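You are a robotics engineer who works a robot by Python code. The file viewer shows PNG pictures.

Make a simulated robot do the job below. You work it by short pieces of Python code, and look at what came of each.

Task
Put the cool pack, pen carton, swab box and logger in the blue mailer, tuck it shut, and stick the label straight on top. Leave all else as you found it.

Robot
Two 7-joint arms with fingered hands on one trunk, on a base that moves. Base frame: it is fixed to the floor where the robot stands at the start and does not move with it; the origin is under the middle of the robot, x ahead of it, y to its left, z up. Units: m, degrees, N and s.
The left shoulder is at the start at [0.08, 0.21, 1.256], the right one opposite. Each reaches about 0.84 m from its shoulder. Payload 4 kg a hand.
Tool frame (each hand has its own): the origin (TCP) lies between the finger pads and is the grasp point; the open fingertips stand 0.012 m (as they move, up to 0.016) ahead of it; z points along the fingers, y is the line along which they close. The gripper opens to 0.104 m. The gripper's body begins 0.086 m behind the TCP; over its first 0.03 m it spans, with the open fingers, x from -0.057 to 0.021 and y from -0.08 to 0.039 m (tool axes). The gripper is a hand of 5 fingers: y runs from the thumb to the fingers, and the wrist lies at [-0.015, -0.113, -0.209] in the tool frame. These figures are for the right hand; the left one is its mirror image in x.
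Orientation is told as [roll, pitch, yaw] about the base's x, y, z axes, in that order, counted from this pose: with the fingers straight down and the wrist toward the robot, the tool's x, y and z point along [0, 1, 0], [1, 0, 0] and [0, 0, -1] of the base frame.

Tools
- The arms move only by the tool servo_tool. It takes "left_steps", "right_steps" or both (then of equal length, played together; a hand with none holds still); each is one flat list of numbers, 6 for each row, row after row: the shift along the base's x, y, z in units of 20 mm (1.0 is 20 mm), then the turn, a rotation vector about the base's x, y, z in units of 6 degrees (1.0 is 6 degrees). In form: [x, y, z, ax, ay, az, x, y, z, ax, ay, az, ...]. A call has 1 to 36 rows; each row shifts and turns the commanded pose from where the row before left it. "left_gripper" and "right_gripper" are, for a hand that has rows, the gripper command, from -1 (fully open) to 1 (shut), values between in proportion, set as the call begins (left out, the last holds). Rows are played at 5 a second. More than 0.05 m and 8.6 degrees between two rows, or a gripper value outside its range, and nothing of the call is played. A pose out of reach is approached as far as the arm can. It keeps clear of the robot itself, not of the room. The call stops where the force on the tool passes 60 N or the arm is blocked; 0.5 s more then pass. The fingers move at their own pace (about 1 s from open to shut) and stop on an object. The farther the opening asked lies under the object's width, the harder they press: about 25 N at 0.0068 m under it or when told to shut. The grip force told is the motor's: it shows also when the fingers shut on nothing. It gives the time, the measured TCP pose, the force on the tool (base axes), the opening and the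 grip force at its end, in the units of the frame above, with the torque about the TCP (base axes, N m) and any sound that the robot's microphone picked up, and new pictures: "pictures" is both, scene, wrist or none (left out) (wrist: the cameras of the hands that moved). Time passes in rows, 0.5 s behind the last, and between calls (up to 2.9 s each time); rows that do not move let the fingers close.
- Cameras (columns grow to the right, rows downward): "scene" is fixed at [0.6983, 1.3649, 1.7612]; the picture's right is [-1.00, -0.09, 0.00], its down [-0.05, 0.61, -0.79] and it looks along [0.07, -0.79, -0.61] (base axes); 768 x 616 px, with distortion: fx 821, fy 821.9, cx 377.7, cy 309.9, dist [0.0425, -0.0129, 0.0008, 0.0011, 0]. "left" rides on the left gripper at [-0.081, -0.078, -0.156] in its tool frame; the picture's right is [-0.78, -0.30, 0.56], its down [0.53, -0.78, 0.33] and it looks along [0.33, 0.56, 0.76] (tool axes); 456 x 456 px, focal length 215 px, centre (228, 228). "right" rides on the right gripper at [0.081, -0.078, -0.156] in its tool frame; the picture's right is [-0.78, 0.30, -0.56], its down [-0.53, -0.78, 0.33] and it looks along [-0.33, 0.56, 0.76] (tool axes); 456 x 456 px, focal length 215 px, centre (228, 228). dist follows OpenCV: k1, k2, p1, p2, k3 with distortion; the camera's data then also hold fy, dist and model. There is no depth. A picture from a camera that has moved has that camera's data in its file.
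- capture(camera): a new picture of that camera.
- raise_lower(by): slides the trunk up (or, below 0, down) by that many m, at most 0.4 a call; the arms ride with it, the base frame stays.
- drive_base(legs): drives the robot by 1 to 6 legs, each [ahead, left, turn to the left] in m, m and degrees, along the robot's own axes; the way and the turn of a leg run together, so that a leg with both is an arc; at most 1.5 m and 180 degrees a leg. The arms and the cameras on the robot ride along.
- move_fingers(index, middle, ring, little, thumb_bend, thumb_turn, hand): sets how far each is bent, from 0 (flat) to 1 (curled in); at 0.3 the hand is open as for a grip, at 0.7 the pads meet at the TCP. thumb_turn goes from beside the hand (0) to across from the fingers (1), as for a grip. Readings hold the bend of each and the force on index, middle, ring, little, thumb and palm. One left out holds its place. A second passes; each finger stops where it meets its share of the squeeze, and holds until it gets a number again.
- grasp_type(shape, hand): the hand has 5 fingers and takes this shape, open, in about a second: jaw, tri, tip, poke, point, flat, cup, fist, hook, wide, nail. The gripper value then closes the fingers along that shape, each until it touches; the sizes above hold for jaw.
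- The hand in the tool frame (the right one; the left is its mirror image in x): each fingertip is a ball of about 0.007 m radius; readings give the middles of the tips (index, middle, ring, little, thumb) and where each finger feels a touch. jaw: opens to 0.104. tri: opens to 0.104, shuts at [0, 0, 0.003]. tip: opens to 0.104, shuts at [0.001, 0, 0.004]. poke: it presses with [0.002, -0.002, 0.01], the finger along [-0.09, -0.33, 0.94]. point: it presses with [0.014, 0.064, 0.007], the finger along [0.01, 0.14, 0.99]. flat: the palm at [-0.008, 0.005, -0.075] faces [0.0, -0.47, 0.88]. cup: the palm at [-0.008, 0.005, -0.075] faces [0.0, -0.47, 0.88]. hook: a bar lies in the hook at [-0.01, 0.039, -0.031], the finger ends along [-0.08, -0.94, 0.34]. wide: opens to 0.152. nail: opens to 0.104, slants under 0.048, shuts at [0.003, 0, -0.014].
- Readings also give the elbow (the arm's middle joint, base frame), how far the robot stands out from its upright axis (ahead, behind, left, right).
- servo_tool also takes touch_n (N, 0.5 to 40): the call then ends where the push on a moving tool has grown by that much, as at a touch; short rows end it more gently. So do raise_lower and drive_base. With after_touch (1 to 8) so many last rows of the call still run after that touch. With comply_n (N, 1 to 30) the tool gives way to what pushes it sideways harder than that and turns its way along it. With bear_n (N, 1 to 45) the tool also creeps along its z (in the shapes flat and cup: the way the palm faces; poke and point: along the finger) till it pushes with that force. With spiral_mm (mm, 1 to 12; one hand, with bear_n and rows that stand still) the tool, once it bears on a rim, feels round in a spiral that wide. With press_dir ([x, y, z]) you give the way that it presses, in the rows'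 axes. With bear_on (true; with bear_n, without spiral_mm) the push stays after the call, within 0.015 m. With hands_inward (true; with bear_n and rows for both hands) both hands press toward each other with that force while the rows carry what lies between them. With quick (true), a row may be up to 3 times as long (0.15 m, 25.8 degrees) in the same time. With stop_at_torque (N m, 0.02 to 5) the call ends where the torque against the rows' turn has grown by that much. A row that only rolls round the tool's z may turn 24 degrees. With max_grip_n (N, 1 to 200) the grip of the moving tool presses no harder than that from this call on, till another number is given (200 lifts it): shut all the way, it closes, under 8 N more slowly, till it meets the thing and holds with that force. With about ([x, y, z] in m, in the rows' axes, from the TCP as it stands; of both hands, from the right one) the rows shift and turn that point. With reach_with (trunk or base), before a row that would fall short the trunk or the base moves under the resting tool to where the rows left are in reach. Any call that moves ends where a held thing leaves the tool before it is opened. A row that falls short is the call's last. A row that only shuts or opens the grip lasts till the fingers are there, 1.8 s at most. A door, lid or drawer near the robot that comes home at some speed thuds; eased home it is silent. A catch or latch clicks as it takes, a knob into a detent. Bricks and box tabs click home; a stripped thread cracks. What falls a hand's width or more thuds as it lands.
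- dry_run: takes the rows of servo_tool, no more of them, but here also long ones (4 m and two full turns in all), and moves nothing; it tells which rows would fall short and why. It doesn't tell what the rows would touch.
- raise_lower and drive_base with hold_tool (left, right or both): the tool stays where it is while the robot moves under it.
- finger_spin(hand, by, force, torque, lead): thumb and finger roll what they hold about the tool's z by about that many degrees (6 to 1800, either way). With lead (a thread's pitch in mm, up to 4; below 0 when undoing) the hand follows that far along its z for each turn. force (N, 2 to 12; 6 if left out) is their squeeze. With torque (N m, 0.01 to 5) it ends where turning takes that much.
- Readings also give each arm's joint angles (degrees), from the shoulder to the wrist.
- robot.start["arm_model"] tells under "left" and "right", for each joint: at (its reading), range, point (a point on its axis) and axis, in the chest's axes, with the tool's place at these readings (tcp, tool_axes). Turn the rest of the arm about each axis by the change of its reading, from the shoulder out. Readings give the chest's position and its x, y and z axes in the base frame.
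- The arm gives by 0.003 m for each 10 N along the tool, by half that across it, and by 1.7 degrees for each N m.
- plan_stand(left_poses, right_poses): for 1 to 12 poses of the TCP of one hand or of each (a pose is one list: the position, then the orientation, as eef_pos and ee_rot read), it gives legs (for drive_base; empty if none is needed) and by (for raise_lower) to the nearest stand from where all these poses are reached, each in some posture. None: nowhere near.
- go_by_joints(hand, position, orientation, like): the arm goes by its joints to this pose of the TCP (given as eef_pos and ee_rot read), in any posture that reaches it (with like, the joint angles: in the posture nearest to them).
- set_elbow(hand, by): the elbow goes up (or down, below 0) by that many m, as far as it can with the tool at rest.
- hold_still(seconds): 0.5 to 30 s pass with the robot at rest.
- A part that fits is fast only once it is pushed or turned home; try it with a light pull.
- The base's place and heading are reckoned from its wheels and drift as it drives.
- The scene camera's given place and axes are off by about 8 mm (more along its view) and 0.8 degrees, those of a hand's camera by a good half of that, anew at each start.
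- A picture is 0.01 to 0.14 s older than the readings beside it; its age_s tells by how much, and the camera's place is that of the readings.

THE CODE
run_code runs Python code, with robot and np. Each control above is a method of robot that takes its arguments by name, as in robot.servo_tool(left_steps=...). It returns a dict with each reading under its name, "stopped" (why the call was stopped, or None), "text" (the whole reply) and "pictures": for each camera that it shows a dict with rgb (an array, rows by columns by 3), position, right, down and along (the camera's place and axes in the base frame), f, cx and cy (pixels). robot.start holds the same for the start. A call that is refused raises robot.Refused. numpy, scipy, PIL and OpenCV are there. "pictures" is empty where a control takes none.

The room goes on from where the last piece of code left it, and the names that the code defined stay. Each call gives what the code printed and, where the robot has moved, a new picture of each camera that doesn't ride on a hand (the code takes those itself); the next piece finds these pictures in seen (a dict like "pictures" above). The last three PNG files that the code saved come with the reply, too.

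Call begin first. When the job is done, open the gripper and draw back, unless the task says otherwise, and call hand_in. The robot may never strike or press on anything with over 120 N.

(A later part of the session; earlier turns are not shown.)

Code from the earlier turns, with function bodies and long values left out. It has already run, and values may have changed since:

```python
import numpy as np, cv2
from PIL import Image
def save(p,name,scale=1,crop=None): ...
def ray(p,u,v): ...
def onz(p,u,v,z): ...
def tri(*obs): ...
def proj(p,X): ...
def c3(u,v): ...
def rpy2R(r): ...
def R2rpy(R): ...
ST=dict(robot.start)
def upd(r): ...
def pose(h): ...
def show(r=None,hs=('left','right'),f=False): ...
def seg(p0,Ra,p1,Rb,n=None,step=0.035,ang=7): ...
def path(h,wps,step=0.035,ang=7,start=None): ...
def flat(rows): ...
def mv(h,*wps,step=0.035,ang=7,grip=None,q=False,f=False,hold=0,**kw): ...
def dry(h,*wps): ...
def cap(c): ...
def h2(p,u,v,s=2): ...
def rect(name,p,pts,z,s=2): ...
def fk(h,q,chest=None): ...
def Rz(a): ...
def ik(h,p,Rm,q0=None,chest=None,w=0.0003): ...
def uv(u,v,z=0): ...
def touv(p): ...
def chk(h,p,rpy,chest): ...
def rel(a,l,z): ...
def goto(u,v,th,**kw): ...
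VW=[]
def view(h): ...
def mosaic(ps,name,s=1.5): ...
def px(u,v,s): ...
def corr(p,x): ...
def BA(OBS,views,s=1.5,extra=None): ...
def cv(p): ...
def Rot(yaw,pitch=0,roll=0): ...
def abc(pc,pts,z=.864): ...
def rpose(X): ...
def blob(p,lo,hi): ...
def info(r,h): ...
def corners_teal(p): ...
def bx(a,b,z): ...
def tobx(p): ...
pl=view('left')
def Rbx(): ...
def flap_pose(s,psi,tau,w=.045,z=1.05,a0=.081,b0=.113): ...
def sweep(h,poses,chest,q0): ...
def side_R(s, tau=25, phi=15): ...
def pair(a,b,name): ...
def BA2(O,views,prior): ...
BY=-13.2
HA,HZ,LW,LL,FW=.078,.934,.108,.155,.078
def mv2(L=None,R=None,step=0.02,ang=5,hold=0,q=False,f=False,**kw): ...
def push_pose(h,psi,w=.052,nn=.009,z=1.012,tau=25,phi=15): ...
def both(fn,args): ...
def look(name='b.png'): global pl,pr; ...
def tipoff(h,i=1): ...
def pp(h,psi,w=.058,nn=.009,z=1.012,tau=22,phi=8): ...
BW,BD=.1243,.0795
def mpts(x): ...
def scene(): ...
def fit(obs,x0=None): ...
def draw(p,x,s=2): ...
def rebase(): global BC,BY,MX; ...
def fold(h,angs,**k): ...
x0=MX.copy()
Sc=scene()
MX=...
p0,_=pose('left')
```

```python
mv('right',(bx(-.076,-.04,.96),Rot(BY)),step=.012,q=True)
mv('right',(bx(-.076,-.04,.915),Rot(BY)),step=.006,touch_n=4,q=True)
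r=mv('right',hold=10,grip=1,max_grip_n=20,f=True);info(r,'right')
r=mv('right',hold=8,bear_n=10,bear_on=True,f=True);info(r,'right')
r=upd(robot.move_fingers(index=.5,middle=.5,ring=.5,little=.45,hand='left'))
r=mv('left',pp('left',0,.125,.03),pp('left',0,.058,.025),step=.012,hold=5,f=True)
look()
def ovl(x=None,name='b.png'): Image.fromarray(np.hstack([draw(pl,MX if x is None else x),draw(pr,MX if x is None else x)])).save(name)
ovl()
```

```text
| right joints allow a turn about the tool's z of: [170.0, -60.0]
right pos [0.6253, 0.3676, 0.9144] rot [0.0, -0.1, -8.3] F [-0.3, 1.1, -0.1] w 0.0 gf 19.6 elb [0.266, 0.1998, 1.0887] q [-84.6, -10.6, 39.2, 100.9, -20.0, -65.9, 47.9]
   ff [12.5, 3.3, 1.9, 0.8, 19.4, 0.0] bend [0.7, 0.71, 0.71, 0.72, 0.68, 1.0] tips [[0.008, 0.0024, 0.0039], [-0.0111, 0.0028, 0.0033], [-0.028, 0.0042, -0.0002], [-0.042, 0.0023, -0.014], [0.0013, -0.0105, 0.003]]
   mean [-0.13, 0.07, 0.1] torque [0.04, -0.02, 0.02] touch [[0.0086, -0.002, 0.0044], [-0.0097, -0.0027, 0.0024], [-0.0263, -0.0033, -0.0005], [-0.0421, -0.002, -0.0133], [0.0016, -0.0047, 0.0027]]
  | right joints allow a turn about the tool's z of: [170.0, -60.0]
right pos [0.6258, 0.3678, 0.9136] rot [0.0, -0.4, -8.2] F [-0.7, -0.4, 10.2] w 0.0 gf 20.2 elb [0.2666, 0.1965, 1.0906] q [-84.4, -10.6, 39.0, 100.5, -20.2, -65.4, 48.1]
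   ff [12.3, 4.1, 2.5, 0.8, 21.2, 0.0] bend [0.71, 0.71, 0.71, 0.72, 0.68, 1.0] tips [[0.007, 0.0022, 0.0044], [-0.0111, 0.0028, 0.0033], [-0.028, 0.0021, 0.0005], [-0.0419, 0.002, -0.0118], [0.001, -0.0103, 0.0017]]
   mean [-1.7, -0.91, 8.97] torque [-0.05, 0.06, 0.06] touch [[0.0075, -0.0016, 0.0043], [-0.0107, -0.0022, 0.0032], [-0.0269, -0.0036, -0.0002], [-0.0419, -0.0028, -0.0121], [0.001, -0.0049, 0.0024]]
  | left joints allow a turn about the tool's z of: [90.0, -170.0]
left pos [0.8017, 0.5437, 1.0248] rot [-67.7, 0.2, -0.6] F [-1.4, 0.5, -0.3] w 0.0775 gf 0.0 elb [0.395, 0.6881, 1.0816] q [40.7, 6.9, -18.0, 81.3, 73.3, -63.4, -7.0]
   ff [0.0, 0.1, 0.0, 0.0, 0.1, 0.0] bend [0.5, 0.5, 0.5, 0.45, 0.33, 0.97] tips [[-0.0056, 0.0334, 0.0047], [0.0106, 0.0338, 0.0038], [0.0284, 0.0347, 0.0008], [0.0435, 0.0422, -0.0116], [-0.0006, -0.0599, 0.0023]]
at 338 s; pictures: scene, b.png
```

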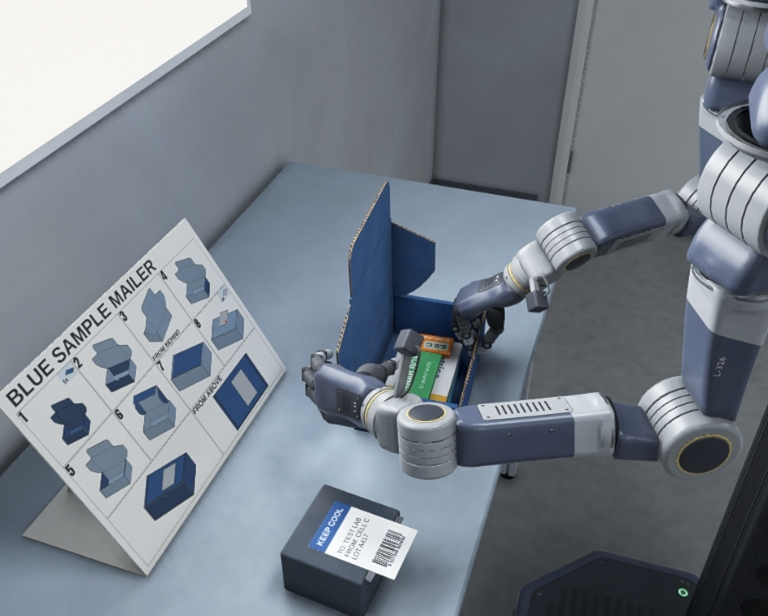

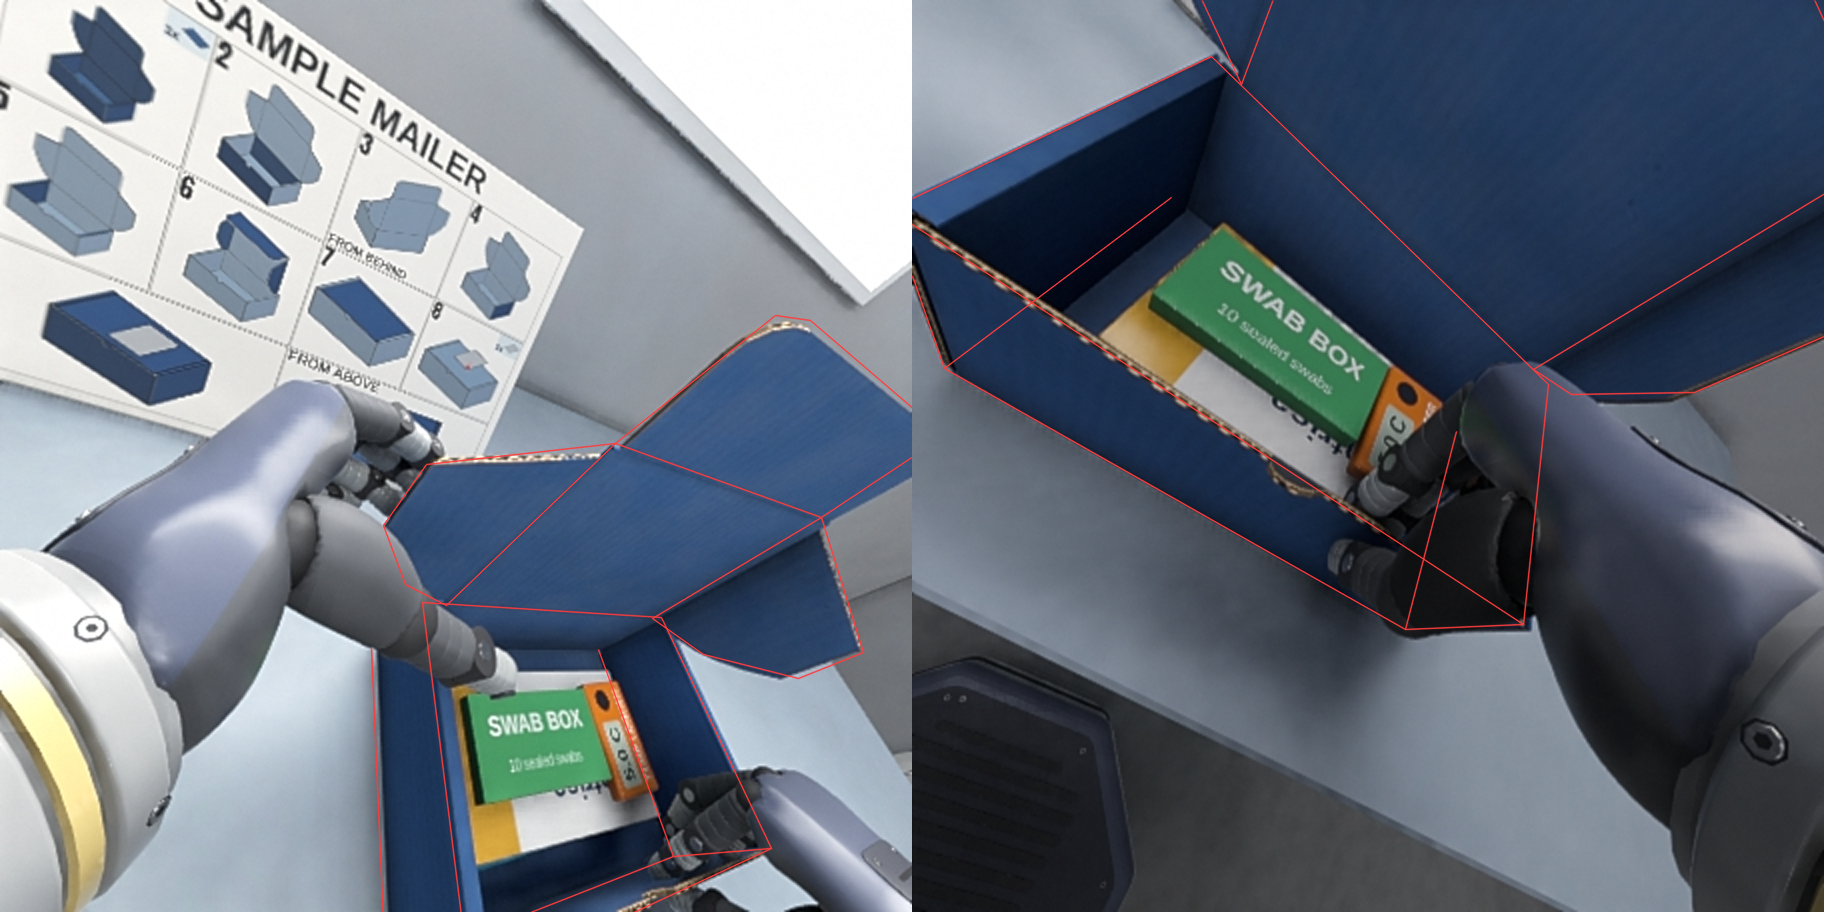

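```python
fold('left',(15,30,45,60,75,90,105,122))
look('a.png')
r=mv('left',pp('left',105),pp('left',90,.058,.02),pp('left',90,.058,.06),step=.006,hold=3)
look()
```

```text
15 [1.6 0.3 0.1] [0.2, 0.8, 0.5, 0.1, 0.0, 0.0] [[0.0115, 0.027, 0.0051], [0.0276, 0.0288, -0.002]]
30 [ 2.3  1.3 -0.6] [0.1, 0.4, 1.1, 0.1, 0.0, 0.1] [[0.0093, 0.0283, 0.005], [0.0273, 0.0295, 0.0022]]
45 [ 1.9  2.  -0.3] [2.0, 0.5, 0.0, 0.0, 0.1, 0.0] [[-0.0055, 0.0279, 0.0062], [0.0111, 0.0282, 0.0069]]
60 [2.2 2.  0.2] [2.5, 0.0, 0.0, 0.0, 0.1, 0.0] [[-0.0031, 0.0267, 0.0085]]
75 [ 2.   2.7 -0.4] [3.6, 0.0, 0.0, 0.0, 0.1, 0.0] [[-0.0054, 0.0341, 0.0116]]
90 [ 0.2  1.3 -0.1] [1.5, 0.0, 0.0, 0.1, 0.1, 0.0] [[-0.0059, 0.0301, 0.013]]
105 [-0.2  1.5  0.2] [1.2, 0.0, 0.0, 0.0, 0.1, 0.0] [[-0.0061, 0.0289, 0.0123]]
122 [-0.4  1.3  0.2] [1.5, 0.0, 0.0, 0.1, 0.0, 0.0] [[-0.0061, 0.0271, 0.012]]
  | left joints allow a turn about the tool's z of: [150.0, -180.0]
left pos [0.7159, 0.5577, 1.0235] rot [-68.1, 0.0, -0.7] F [0.0, 0.2, -0.8] w 0.0714 gf 0.0 elb [0.3266, 0.639, 1.0891] q [43.9, -8.4, -9.7, 94.3, 71.8, -73.7, -12.9]
at 356 s; pictures: scene, a.png, b.png
```

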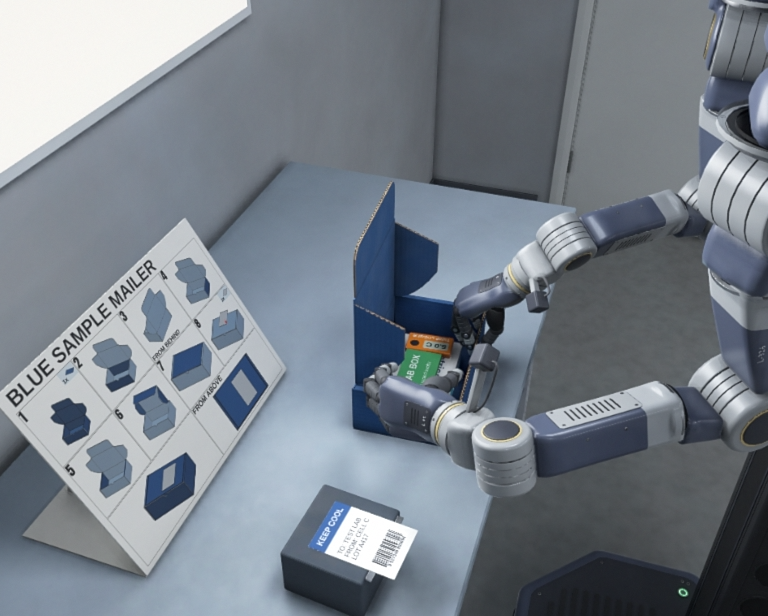

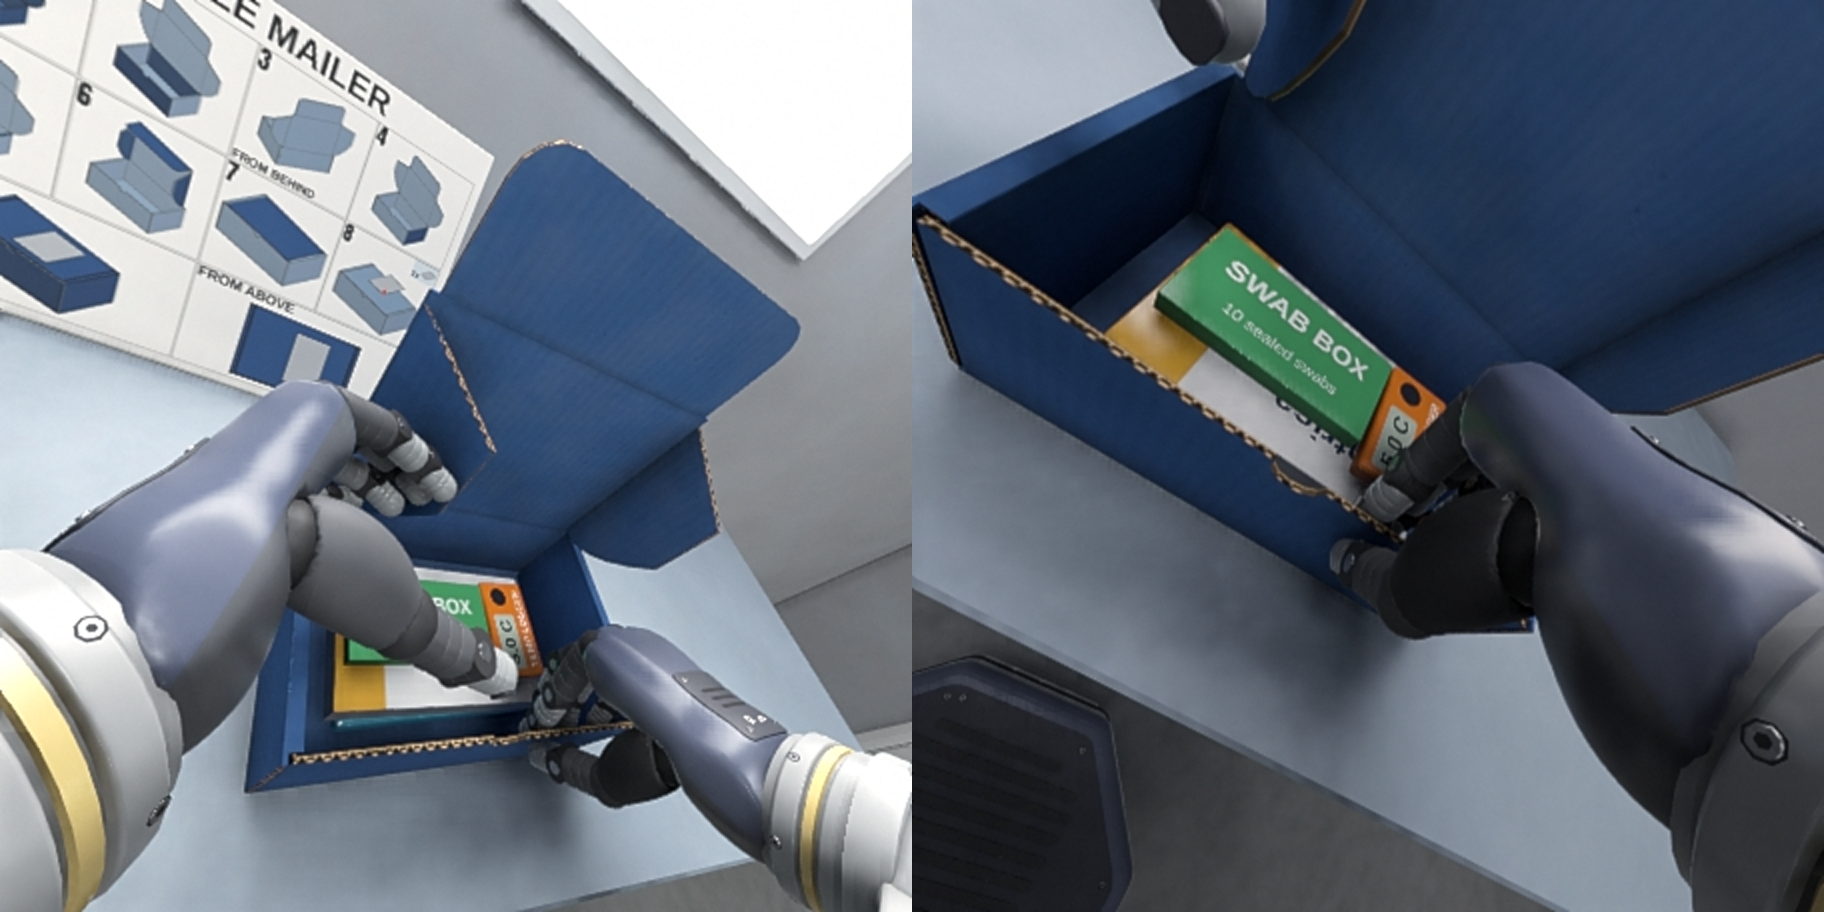

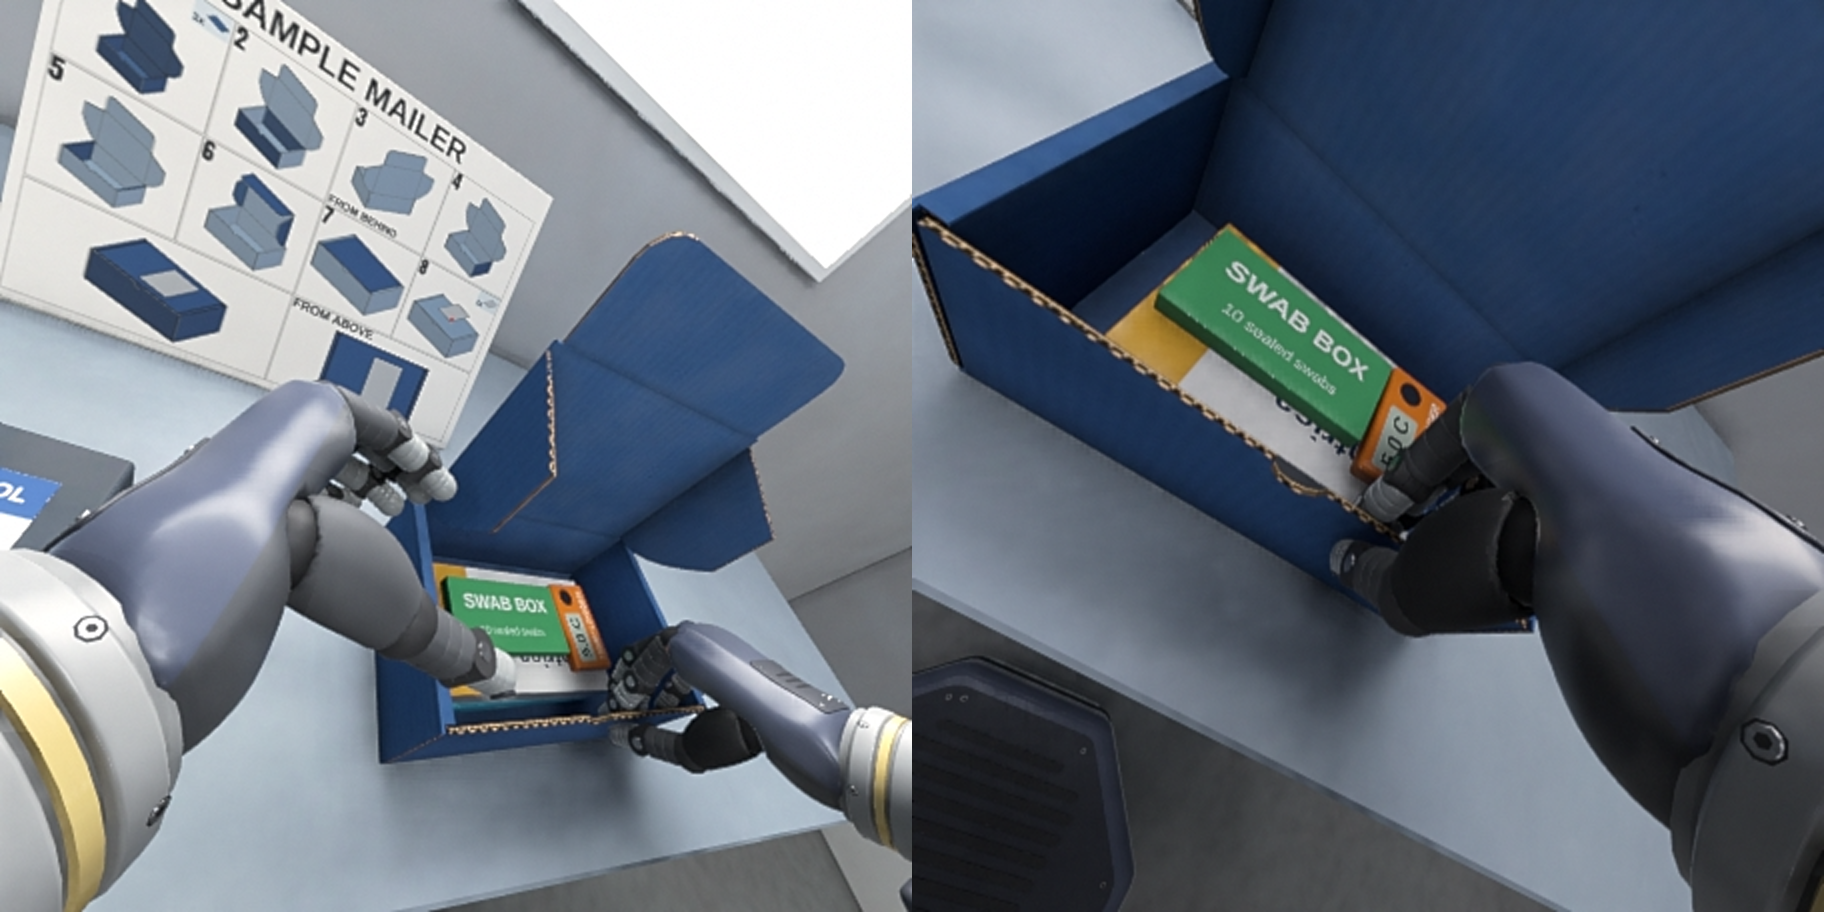

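```python
x0=MX.copy();x0[4]=88
MX=fit([(pl,dict(LC=(557,340),RC=(756,437),LF=(555,477),LG=(496,531),RF=(773,539),RG=(716,571),FLb=(380,763),BRt=(627,540))),
 (pr,dict(FLb=(49,367),FLt=(3,207)))],x0)
rebase()
mv('left',(bx(-.06,.26,1.07),side_R(1)),grip=-1,q=True)
p0,_=pose('right')
r=mv('right',(p0+[0,0,.004],None),hold=6,grip=.4,f=True)
mv('right',(p0+[0,0,.06],None),step=.01,q=True)
mv('right',(bx(-.12,-.15,1.02),Rot(BY+25,-5)),(bx(-.06,-.29,1.0),side_R(-1,15,10)),grip=-1)
r=upd(robot.raise_lower(by=0.05));show(r)
def tuck_pose(psi,th=90,d=.045,lead=0,b=0.):
    t=np.radians(th);sd=np.array([-np.cos(t),0,np.sin(t)]);nd=np.array([-np.sin(t),0,-np.cos(t)])
    g=sd*np.cos(np.radians(psi))+nd*np.sin(np.radians(psi))
    return bx(*(np.array([HA,b,HZ])+LL*sd+d*g)),Rot(BY,-(psi+90-th+lead))
dry('left',(bx(-.05,.15,1.22),Rot(BY-20,-10)),(bx(HA,0,1.2),Rot(BY)),tuck_pose(0),tuck_pose(30),tuck_pose(60,93),tuck_pose(80,97),tuck_pose(98,102))
sweep('left',[tuck_pose(0),tuck_pose(30),tuck_pose(60,93),tuck_pose(80,97),tuck_pose(98,102)],None,ST['left_joint angles'])
```

```text
fit [ 0.0007 -0.0042 -1.0559 91.2022 82.4676 96.6431  0.    ] rms 1.55
box at [0.607  0.5321 0.    ] -9.714805037073766
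  | right joints allow a turn about the tool's z of: [170.0, -60.0]
right pos [0.6258, 0.3666, 0.9119] rot [0.0, -0.2, -8.2] F [1.1, 0.2, -0.1] w 0.0306 gf 0.0 elb [0.2635, 0.197, 1.0902] q [-84.2, -10.8, 38.7, 100.5, -20.2, -65.4, 48.3]
   ff [0.1, 0.0, 0.0, 0.1, 0.0, 0.0] bend [0.58, 0.58, 0.58, 0.58, 0.58, 1.0] tips [[0.0064, 0.0238, 0.0039], [-0.011, 0.0214, 0.0047], [-0.0283, 0.0231, -0.0005], [-0.0418, 0.0249, -0.012], [0.0, -0.0239, 0.0032]]
  | right joints allow a turn about the tool's z of: [120.0, -50.0]
right pos [0.5998, 0.1185, 0.9982] rot [74.9, 0.3, -19.8] F [-0.2, -0.4, 0.5] w 0.0951 gf 0.0 elb [0.1886, 0.116, 1.1446] q [-70.1, -36.7, 78.6, 69.3, 126.6, -65.0, -29.2]
left pos [0.6911, 0.6568, 1.1201] rot [-65.1, 0.3, 4.9] F [1.1, 0.6, -0.3] w 0.0988 gf 0.0 elb [0.3482, 0.6396, 1.1353] q [52.3, -5.5, 3.1, 103.0, 70.7, -91.6, -8.1]
right pos [0.6, 0.117, 1.0492] rot [74.9, 0.3, -19.8] F [-0.5, 0.7, 0.1] w 0.0951 gf 0.1 elb [0.1832, 0.1105, 1.1983] q [-70.4, -36.9, 78.4, 69.2, 127.1, -64.7, -29.4]
every row is in reach
left fingertips at the last pose, as now bent (base frame): [[0.775, 0.375, 1.147], [0.778, 0.391, 1.147], [0.777, 0.409, 1.149], [0.761, 0.427, 1.147], [0.767, 0.382, 1.03]]
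  err 0.0 0.0 q [ -5.  37. -36.  89.  -3. -92.  41.] elb [-0.2   0.21  1.18] wr [-0.04  0.02  1.34]
  err 0.0 0.0 q [ -3.  12. -44. 101. -43. -65.  54.] elb [-0.32  0.23  1.13] wr [-0.15  0.02  1.25]
  err 0.0 0.0 q [  -5.   -2.  -41.   88. -100.  -48.   99.] elb [-0.39  0.24  1.13] wr [-0.19  0.02  1.13]
  err 0.0 0.0 q [  -5.    2.  -43.   70. -125.  -62.  126.] elb [-0.37  0.24  1.13] wr [-0.18  0.02  1.05]
  err 0.0 0.0 q [ -11.   13.  -45.   48. -128.  -82.  138.] elb [-0.31  0.22  1.14] wr [-0.15  0.02  0.99]
at 366 s; pictures: scene
```

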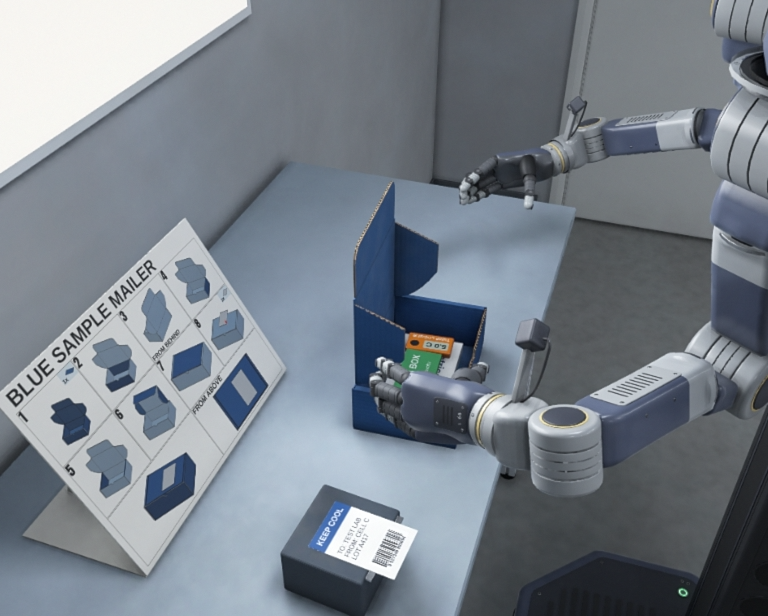

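```python
mv('left',(bx(-.05,.2,1.20),Rot(BY-25,-10)),(bx(.02,.1,1.22),Rot(BY-10,-5)),(bx(HA+.003,0,1.205),Rot(BY)),grip=0.0,f=True)
look();ovl()
```

```text
| left joints allow a turn about the tool's z of: [150.0, -110.0]
left pos [0.7866, 0.3784, 1.2046] rot [0.2, 0.1, -9.8] F [0.0, -0.9, 0.2] w 0.0515 gf 0.1 elb [0.5756, 0.6107, 1.2082] q [-8.9, 45.5, -29.7, 91.5, -1.4, -102.5, 37.6]
   ff [0.0, 0.0, 0.1, 0.0, 0.0, 0.0] bend [0.5, 0.5, 0.5, 0.5, 0.5, 1.0] tips [[-0.0053, 0.0336, 0.0042], [0.0112, 0.0324, 0.0034], [0.0271, 0.0342, -0.0003], [0.0431, 0.0359, -0.0124], [-0.0004, -0.0338, 0.0027]]
at 374 s; pictures: scene, b.png
```

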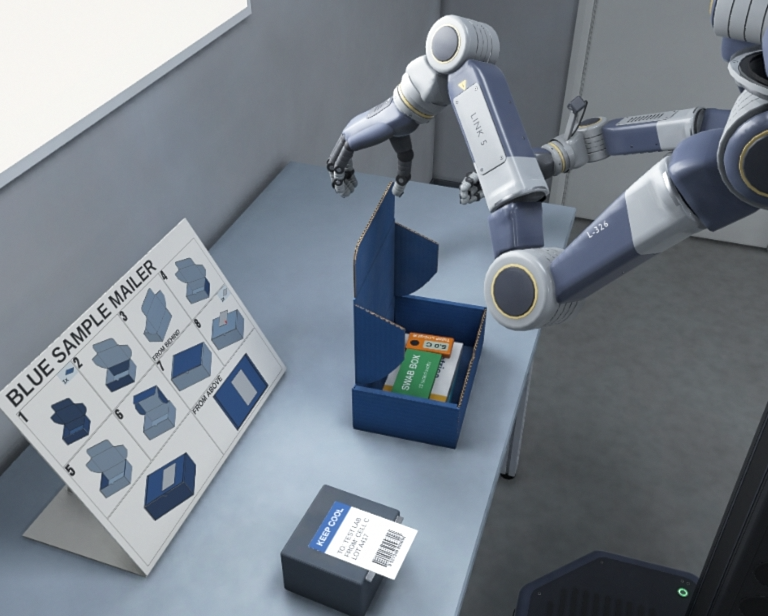

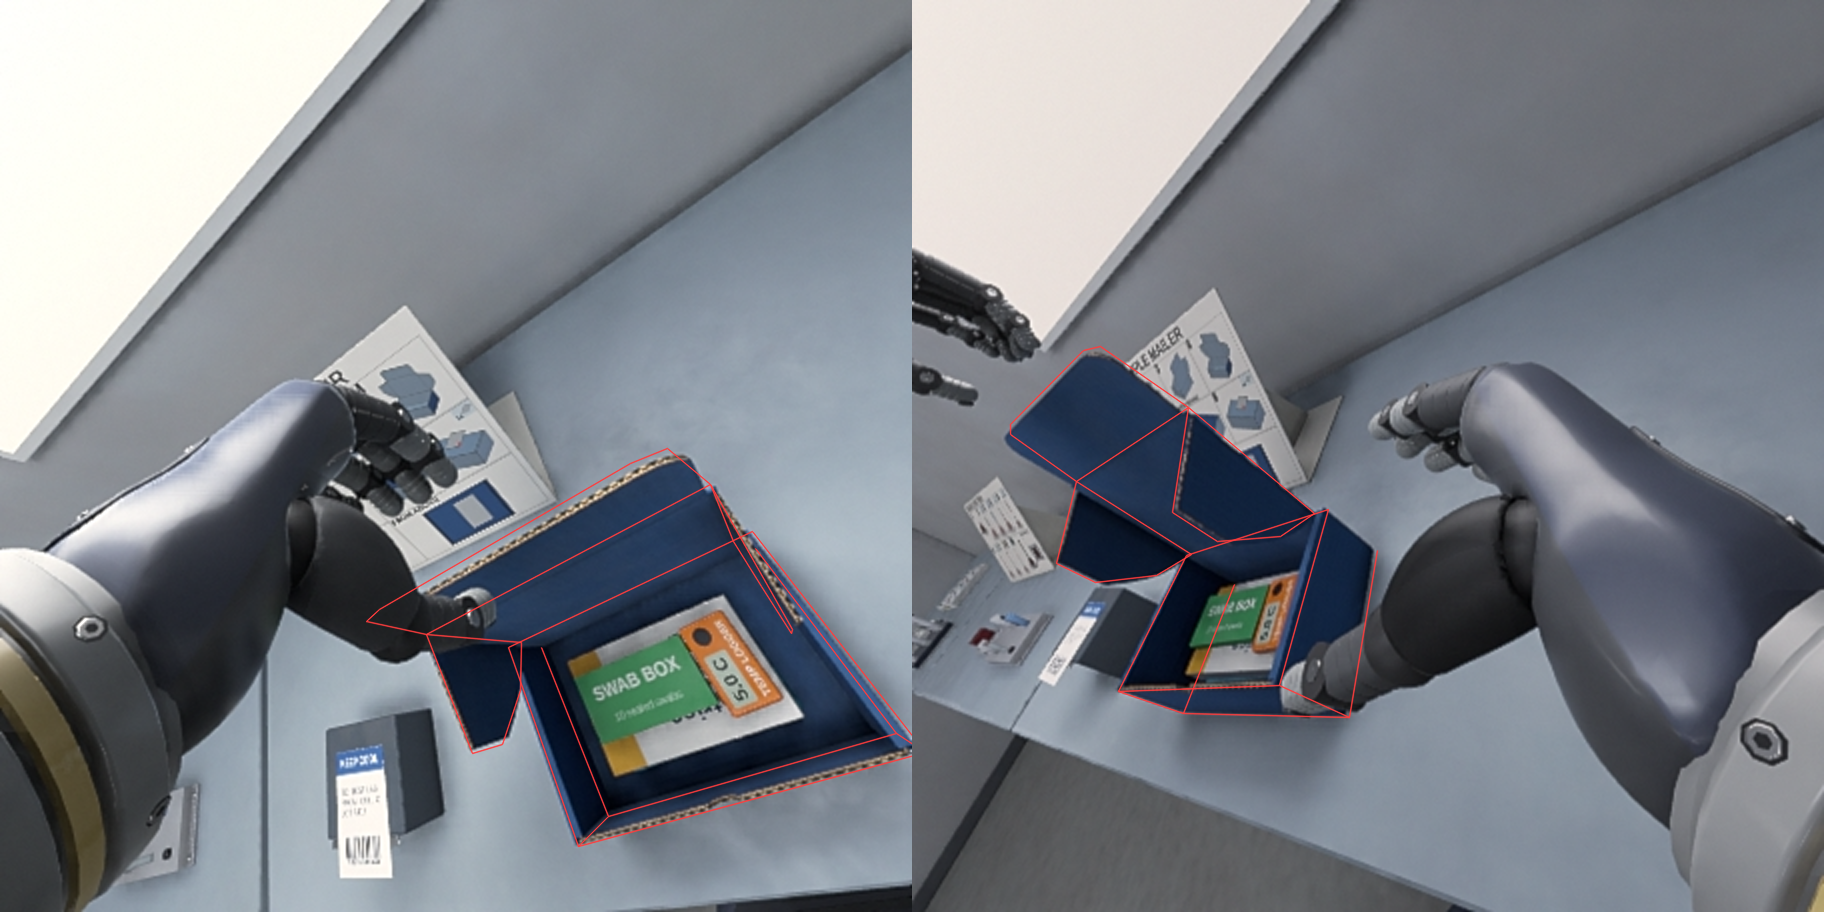

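```python
r=mv('left',tuck_pose(0,91,.047),step=.008,touch_n=4,q=True)
r=mv('left',hold=10,grip=1,max_grip_n=20,f=True);info(r,'left')
def tf(seq):
    for a in seq:
        r=mv('left',tuck_pose(*a),step=.004,ang=2.5,hold=3,q=True)
        print(a,(Rz(-BY)@r['left_mean force']).round(1),'T',(Rz(-BY)@r['left_wrist_torque']).round(2),r['left_finger forces'],r['left_grip_width'])
        if r['stopped'] or np.linalg.norm(r['left_mean force'])>25: break
tf([(10,91,.047,6),(20,91,.047,10),(32,91,.047,10),(45,91,.047,10)])
look();x=MX.copy();x[6]=45;ovl(x)
```

```text
| left joints allow a turn about the tool's z of: [160.0, -120.0]
left pos [0.7834, 0.3801, 1.137] rot [0.0, 0.5, -10.1] F [0.8, 0.4, -0.2] w 0.0 gf 19.7 elb [0.5418, 0.6306, 1.1809] q [-7.6, 36.6, -31.5, 89.5, -4.4, -92.7, 38.7]
   ff [9.8, 4.1, 3.6, 1.1, 18.3, 0.0] bend [0.7, 0.71, 0.71, 0.72, 0.68, 1.0] tips [[-0.0044, 0.0019, 0.0034], [0.0103, 0.0032, 0.0029], [0.0274, 0.002, 0.0013], [0.0428, 0.0014, -0.0118], [0.0004, -0.0102, 0.0029]]
   mean [0.07, -0.06, 0.19] torque [-0.07, 0.0, -0.15] touch [[-0.0043, -0.0018, 0.0039], [0.0096, -0.0019, 0.0041], [0.0265, -0.0034, 0.0017], [0.043, -0.0031, -0.0118], [-0.0001, -0.0048, 0.0025]]
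(10, 91, 0.047, 6) [-0.7  2.5  3.1] T [ 0.12  0.11 -0.25] [10.0, 3.6, 3.7, 3.7, 20.8, 0.0] 0.0
(20, 91, 0.047, 10) [-1.6  2.8  8.3] T [ 0.22  0.12 -0.2 ] [11.3, 2.9, 4.7, 5.2, 23.1, 0.1] 0.0
(32, 91, 0.047, 10) [-1.5  3.1 10.2] T [ 0.23  0.11 -0.22] [10.6, 3.8, 5.8, 4.4, 20.9, 0.0] 0.0
(45, 91, 0.047, 10) [-1.5  1.2  8.2] T [ 0.26  0.   -0.14] [10.9, 5.1, 6.4, 1.7, 18.4, 0.0] 0.0
at 391 s; pictures: scene, b.png
```

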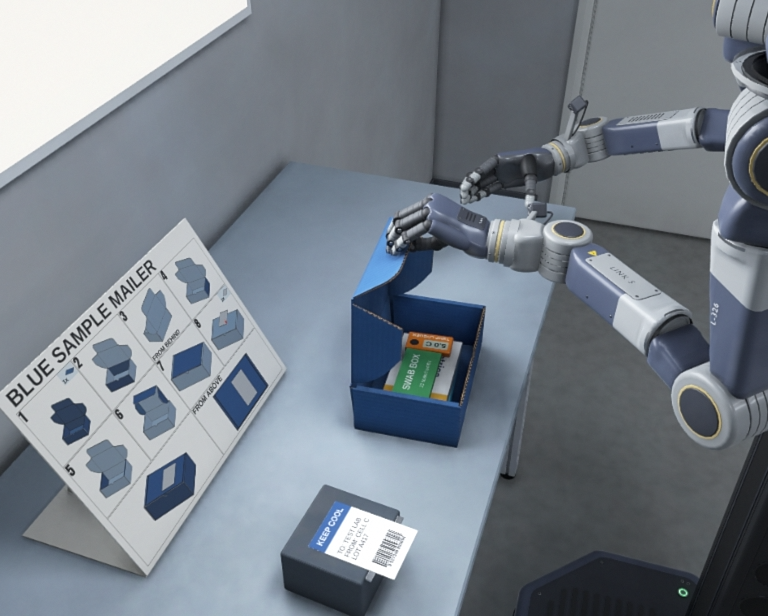

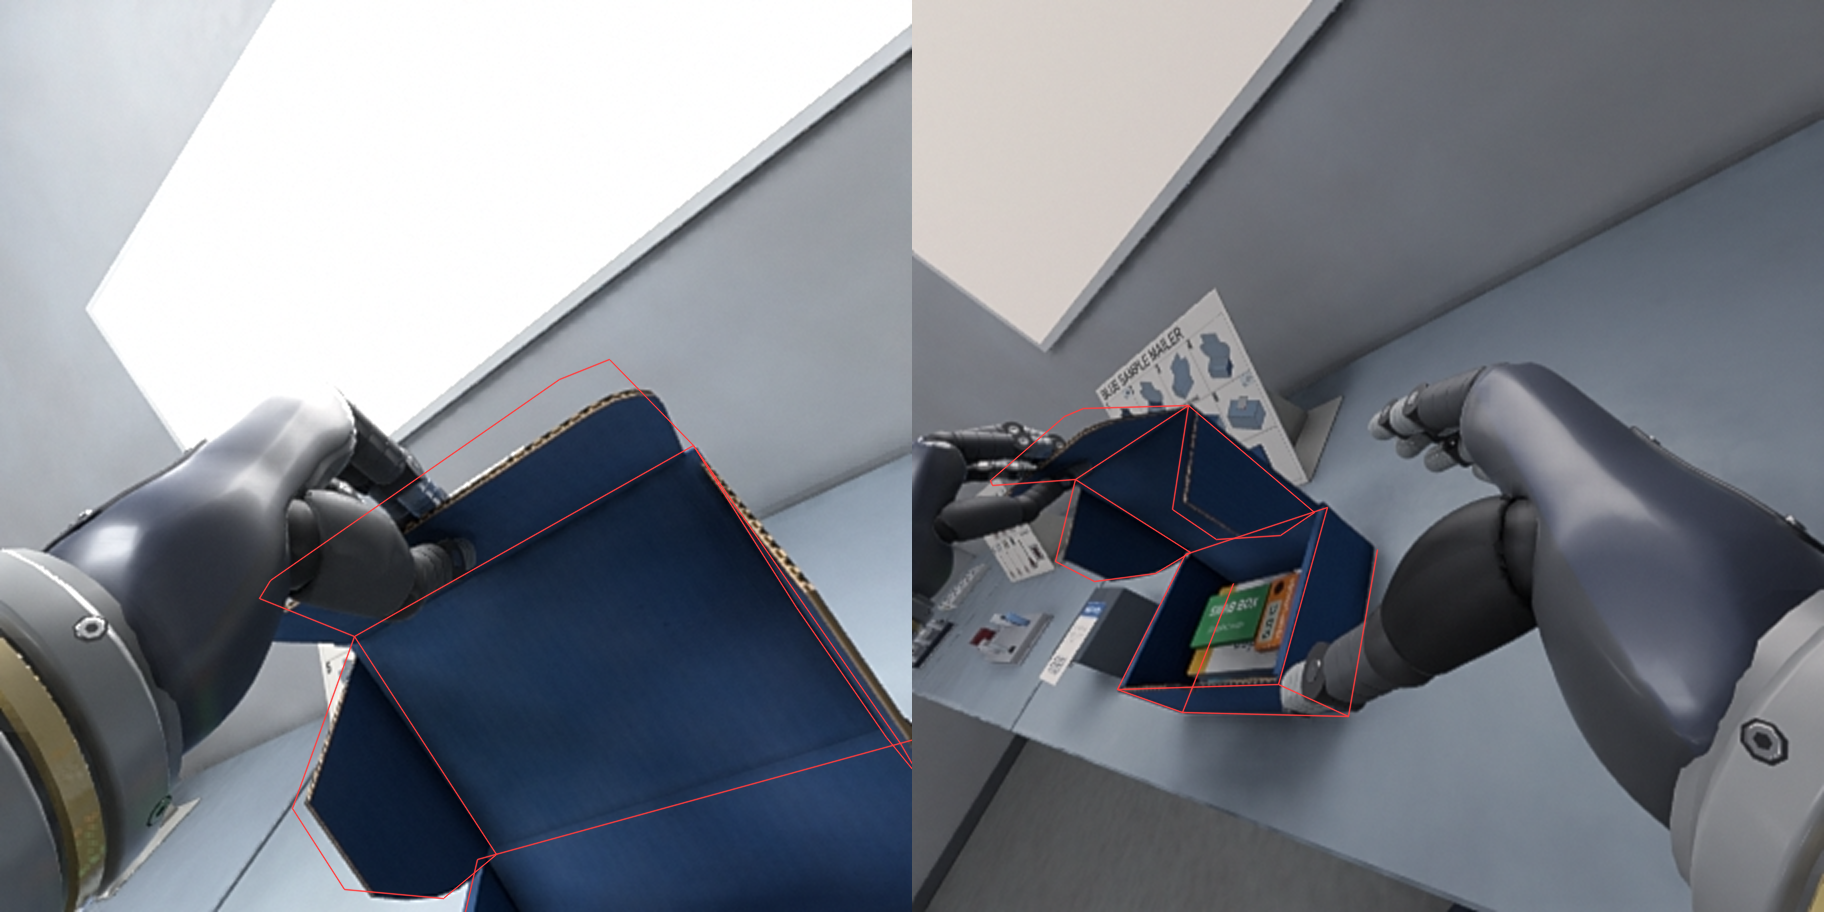

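```python
tf([(60,93,.046,6),(75,96,.045,2),(88,99,.045,0),(98,102,.045,0)])
look();x=MX.copy();x[6]=98;x[3]=102;ovl(x)
```

```text
(60, 93, 0.046, 6) [-1.1  2.   5.6] T [ 0.28  0.04 -0.05] [9.8, 4.3, 5.9, 2.7, 18.5, 0.0] 0.0
(75, 96, 0.045, 2) [-0.8  2.3  4.8] T [ 0.36 -0.    0.  ] [7.6, 5.4, 5.4, 3.5, 17.3, 0.1] 0.0
(88, 99, 0.045, 0) [-0.9  0.4  4.5] T [ 0.29 -0.05 -0.05] [10.0, 4.8, 4.9, 3.0, 18.2, 0.1] 0.0
(98, 102, 0.045, 0) [-1.1  2.1  4.2] T [ 0.27 -0.   -0.08] [10.4, 4.9, 4.9, 2.3, 18.5, 0.0] 0.0
at 400 s; pictures: scene, b.png
```

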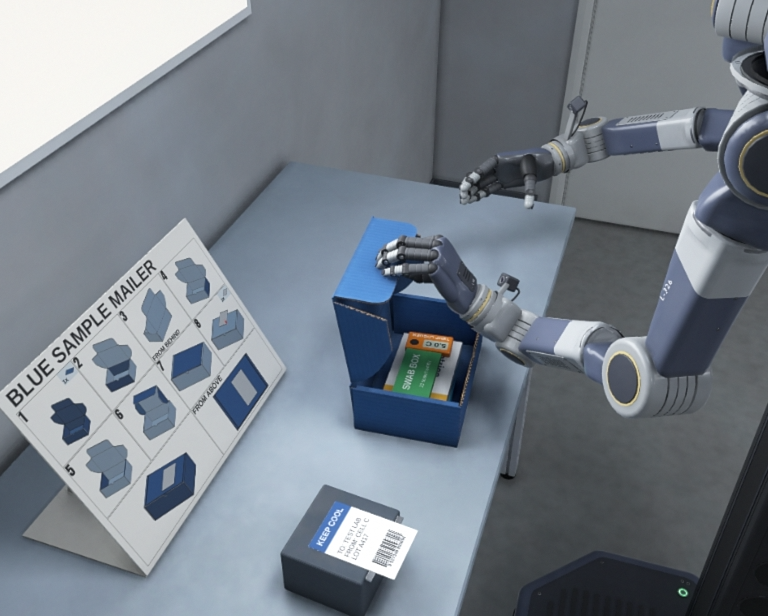

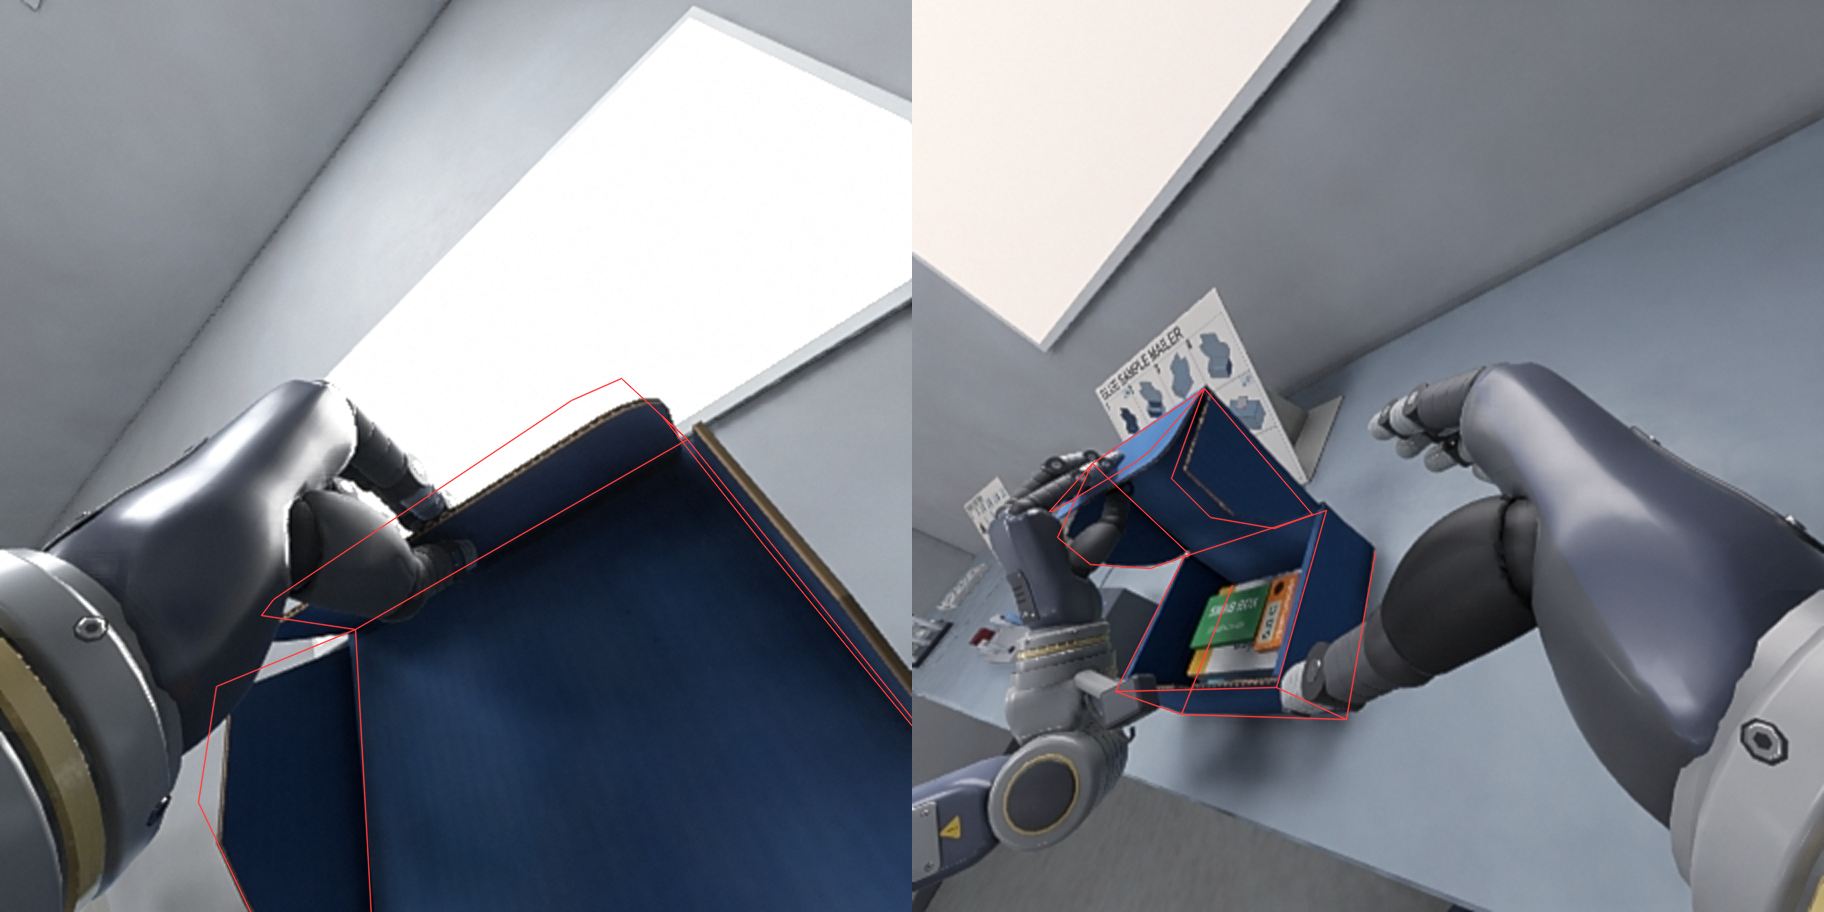

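```python
tf([(80,97,.045,0),(64,92,.046,0)])
r=mv('left',hold=6,grip=0.0,q=True)
r=mv('left',tuck_pose(64,92,.11,0),step=.012)
r=mv('left',(bx(-.05,.06,1.17),Rot(BY,-30)),(bx(-.06,.27,1.08),side_R(1)),grip=-1)
look()
```

```text
(80, 97, 0.045, 0) [-0.3 -1.3  1.6] T [ 0.19 -0.03 -0.04] [8.2, 4.6, 4.5, 1.7, 17.5, 0.0] 0.0
(64, 92, 0.046, 0) [ 0.7 -0.4  0.3] T [ 0.13  0.   -0.04] [8.3, 4.0, 3.6, 1.3, 17.3, 0.1] 0.0
  | left joints allow a turn about the tool's z of: [90.0, -110.0]
left pos [0.6911, 0.3944, 1.141] rot [0.3, -62.1, -9.8] F [-0.1, 0.6, -0.3] w 0.0508 gf 0.1 elb [0.3034, 0.7035, 1.1439] q [-1.7, -13.7, -46.2, 94.7, -115.5, -51.8, 103.4]
  | left joints allow a turn about the tool's z of: [50.0, -70.0]
left pos [0.6943, 0.6678, 1.0797] rot [-65.2, 0.1, 5.3] F [-0.4, 0.1, -0.4] w 0.0982 gf 0.0 elb [0.3283, 0.6645, 1.1363] q [2.1, -7.6, 48.8, 94.5, 76.1, -84.2, -13.9]
at 413 s; pictures: scene, b.png
```

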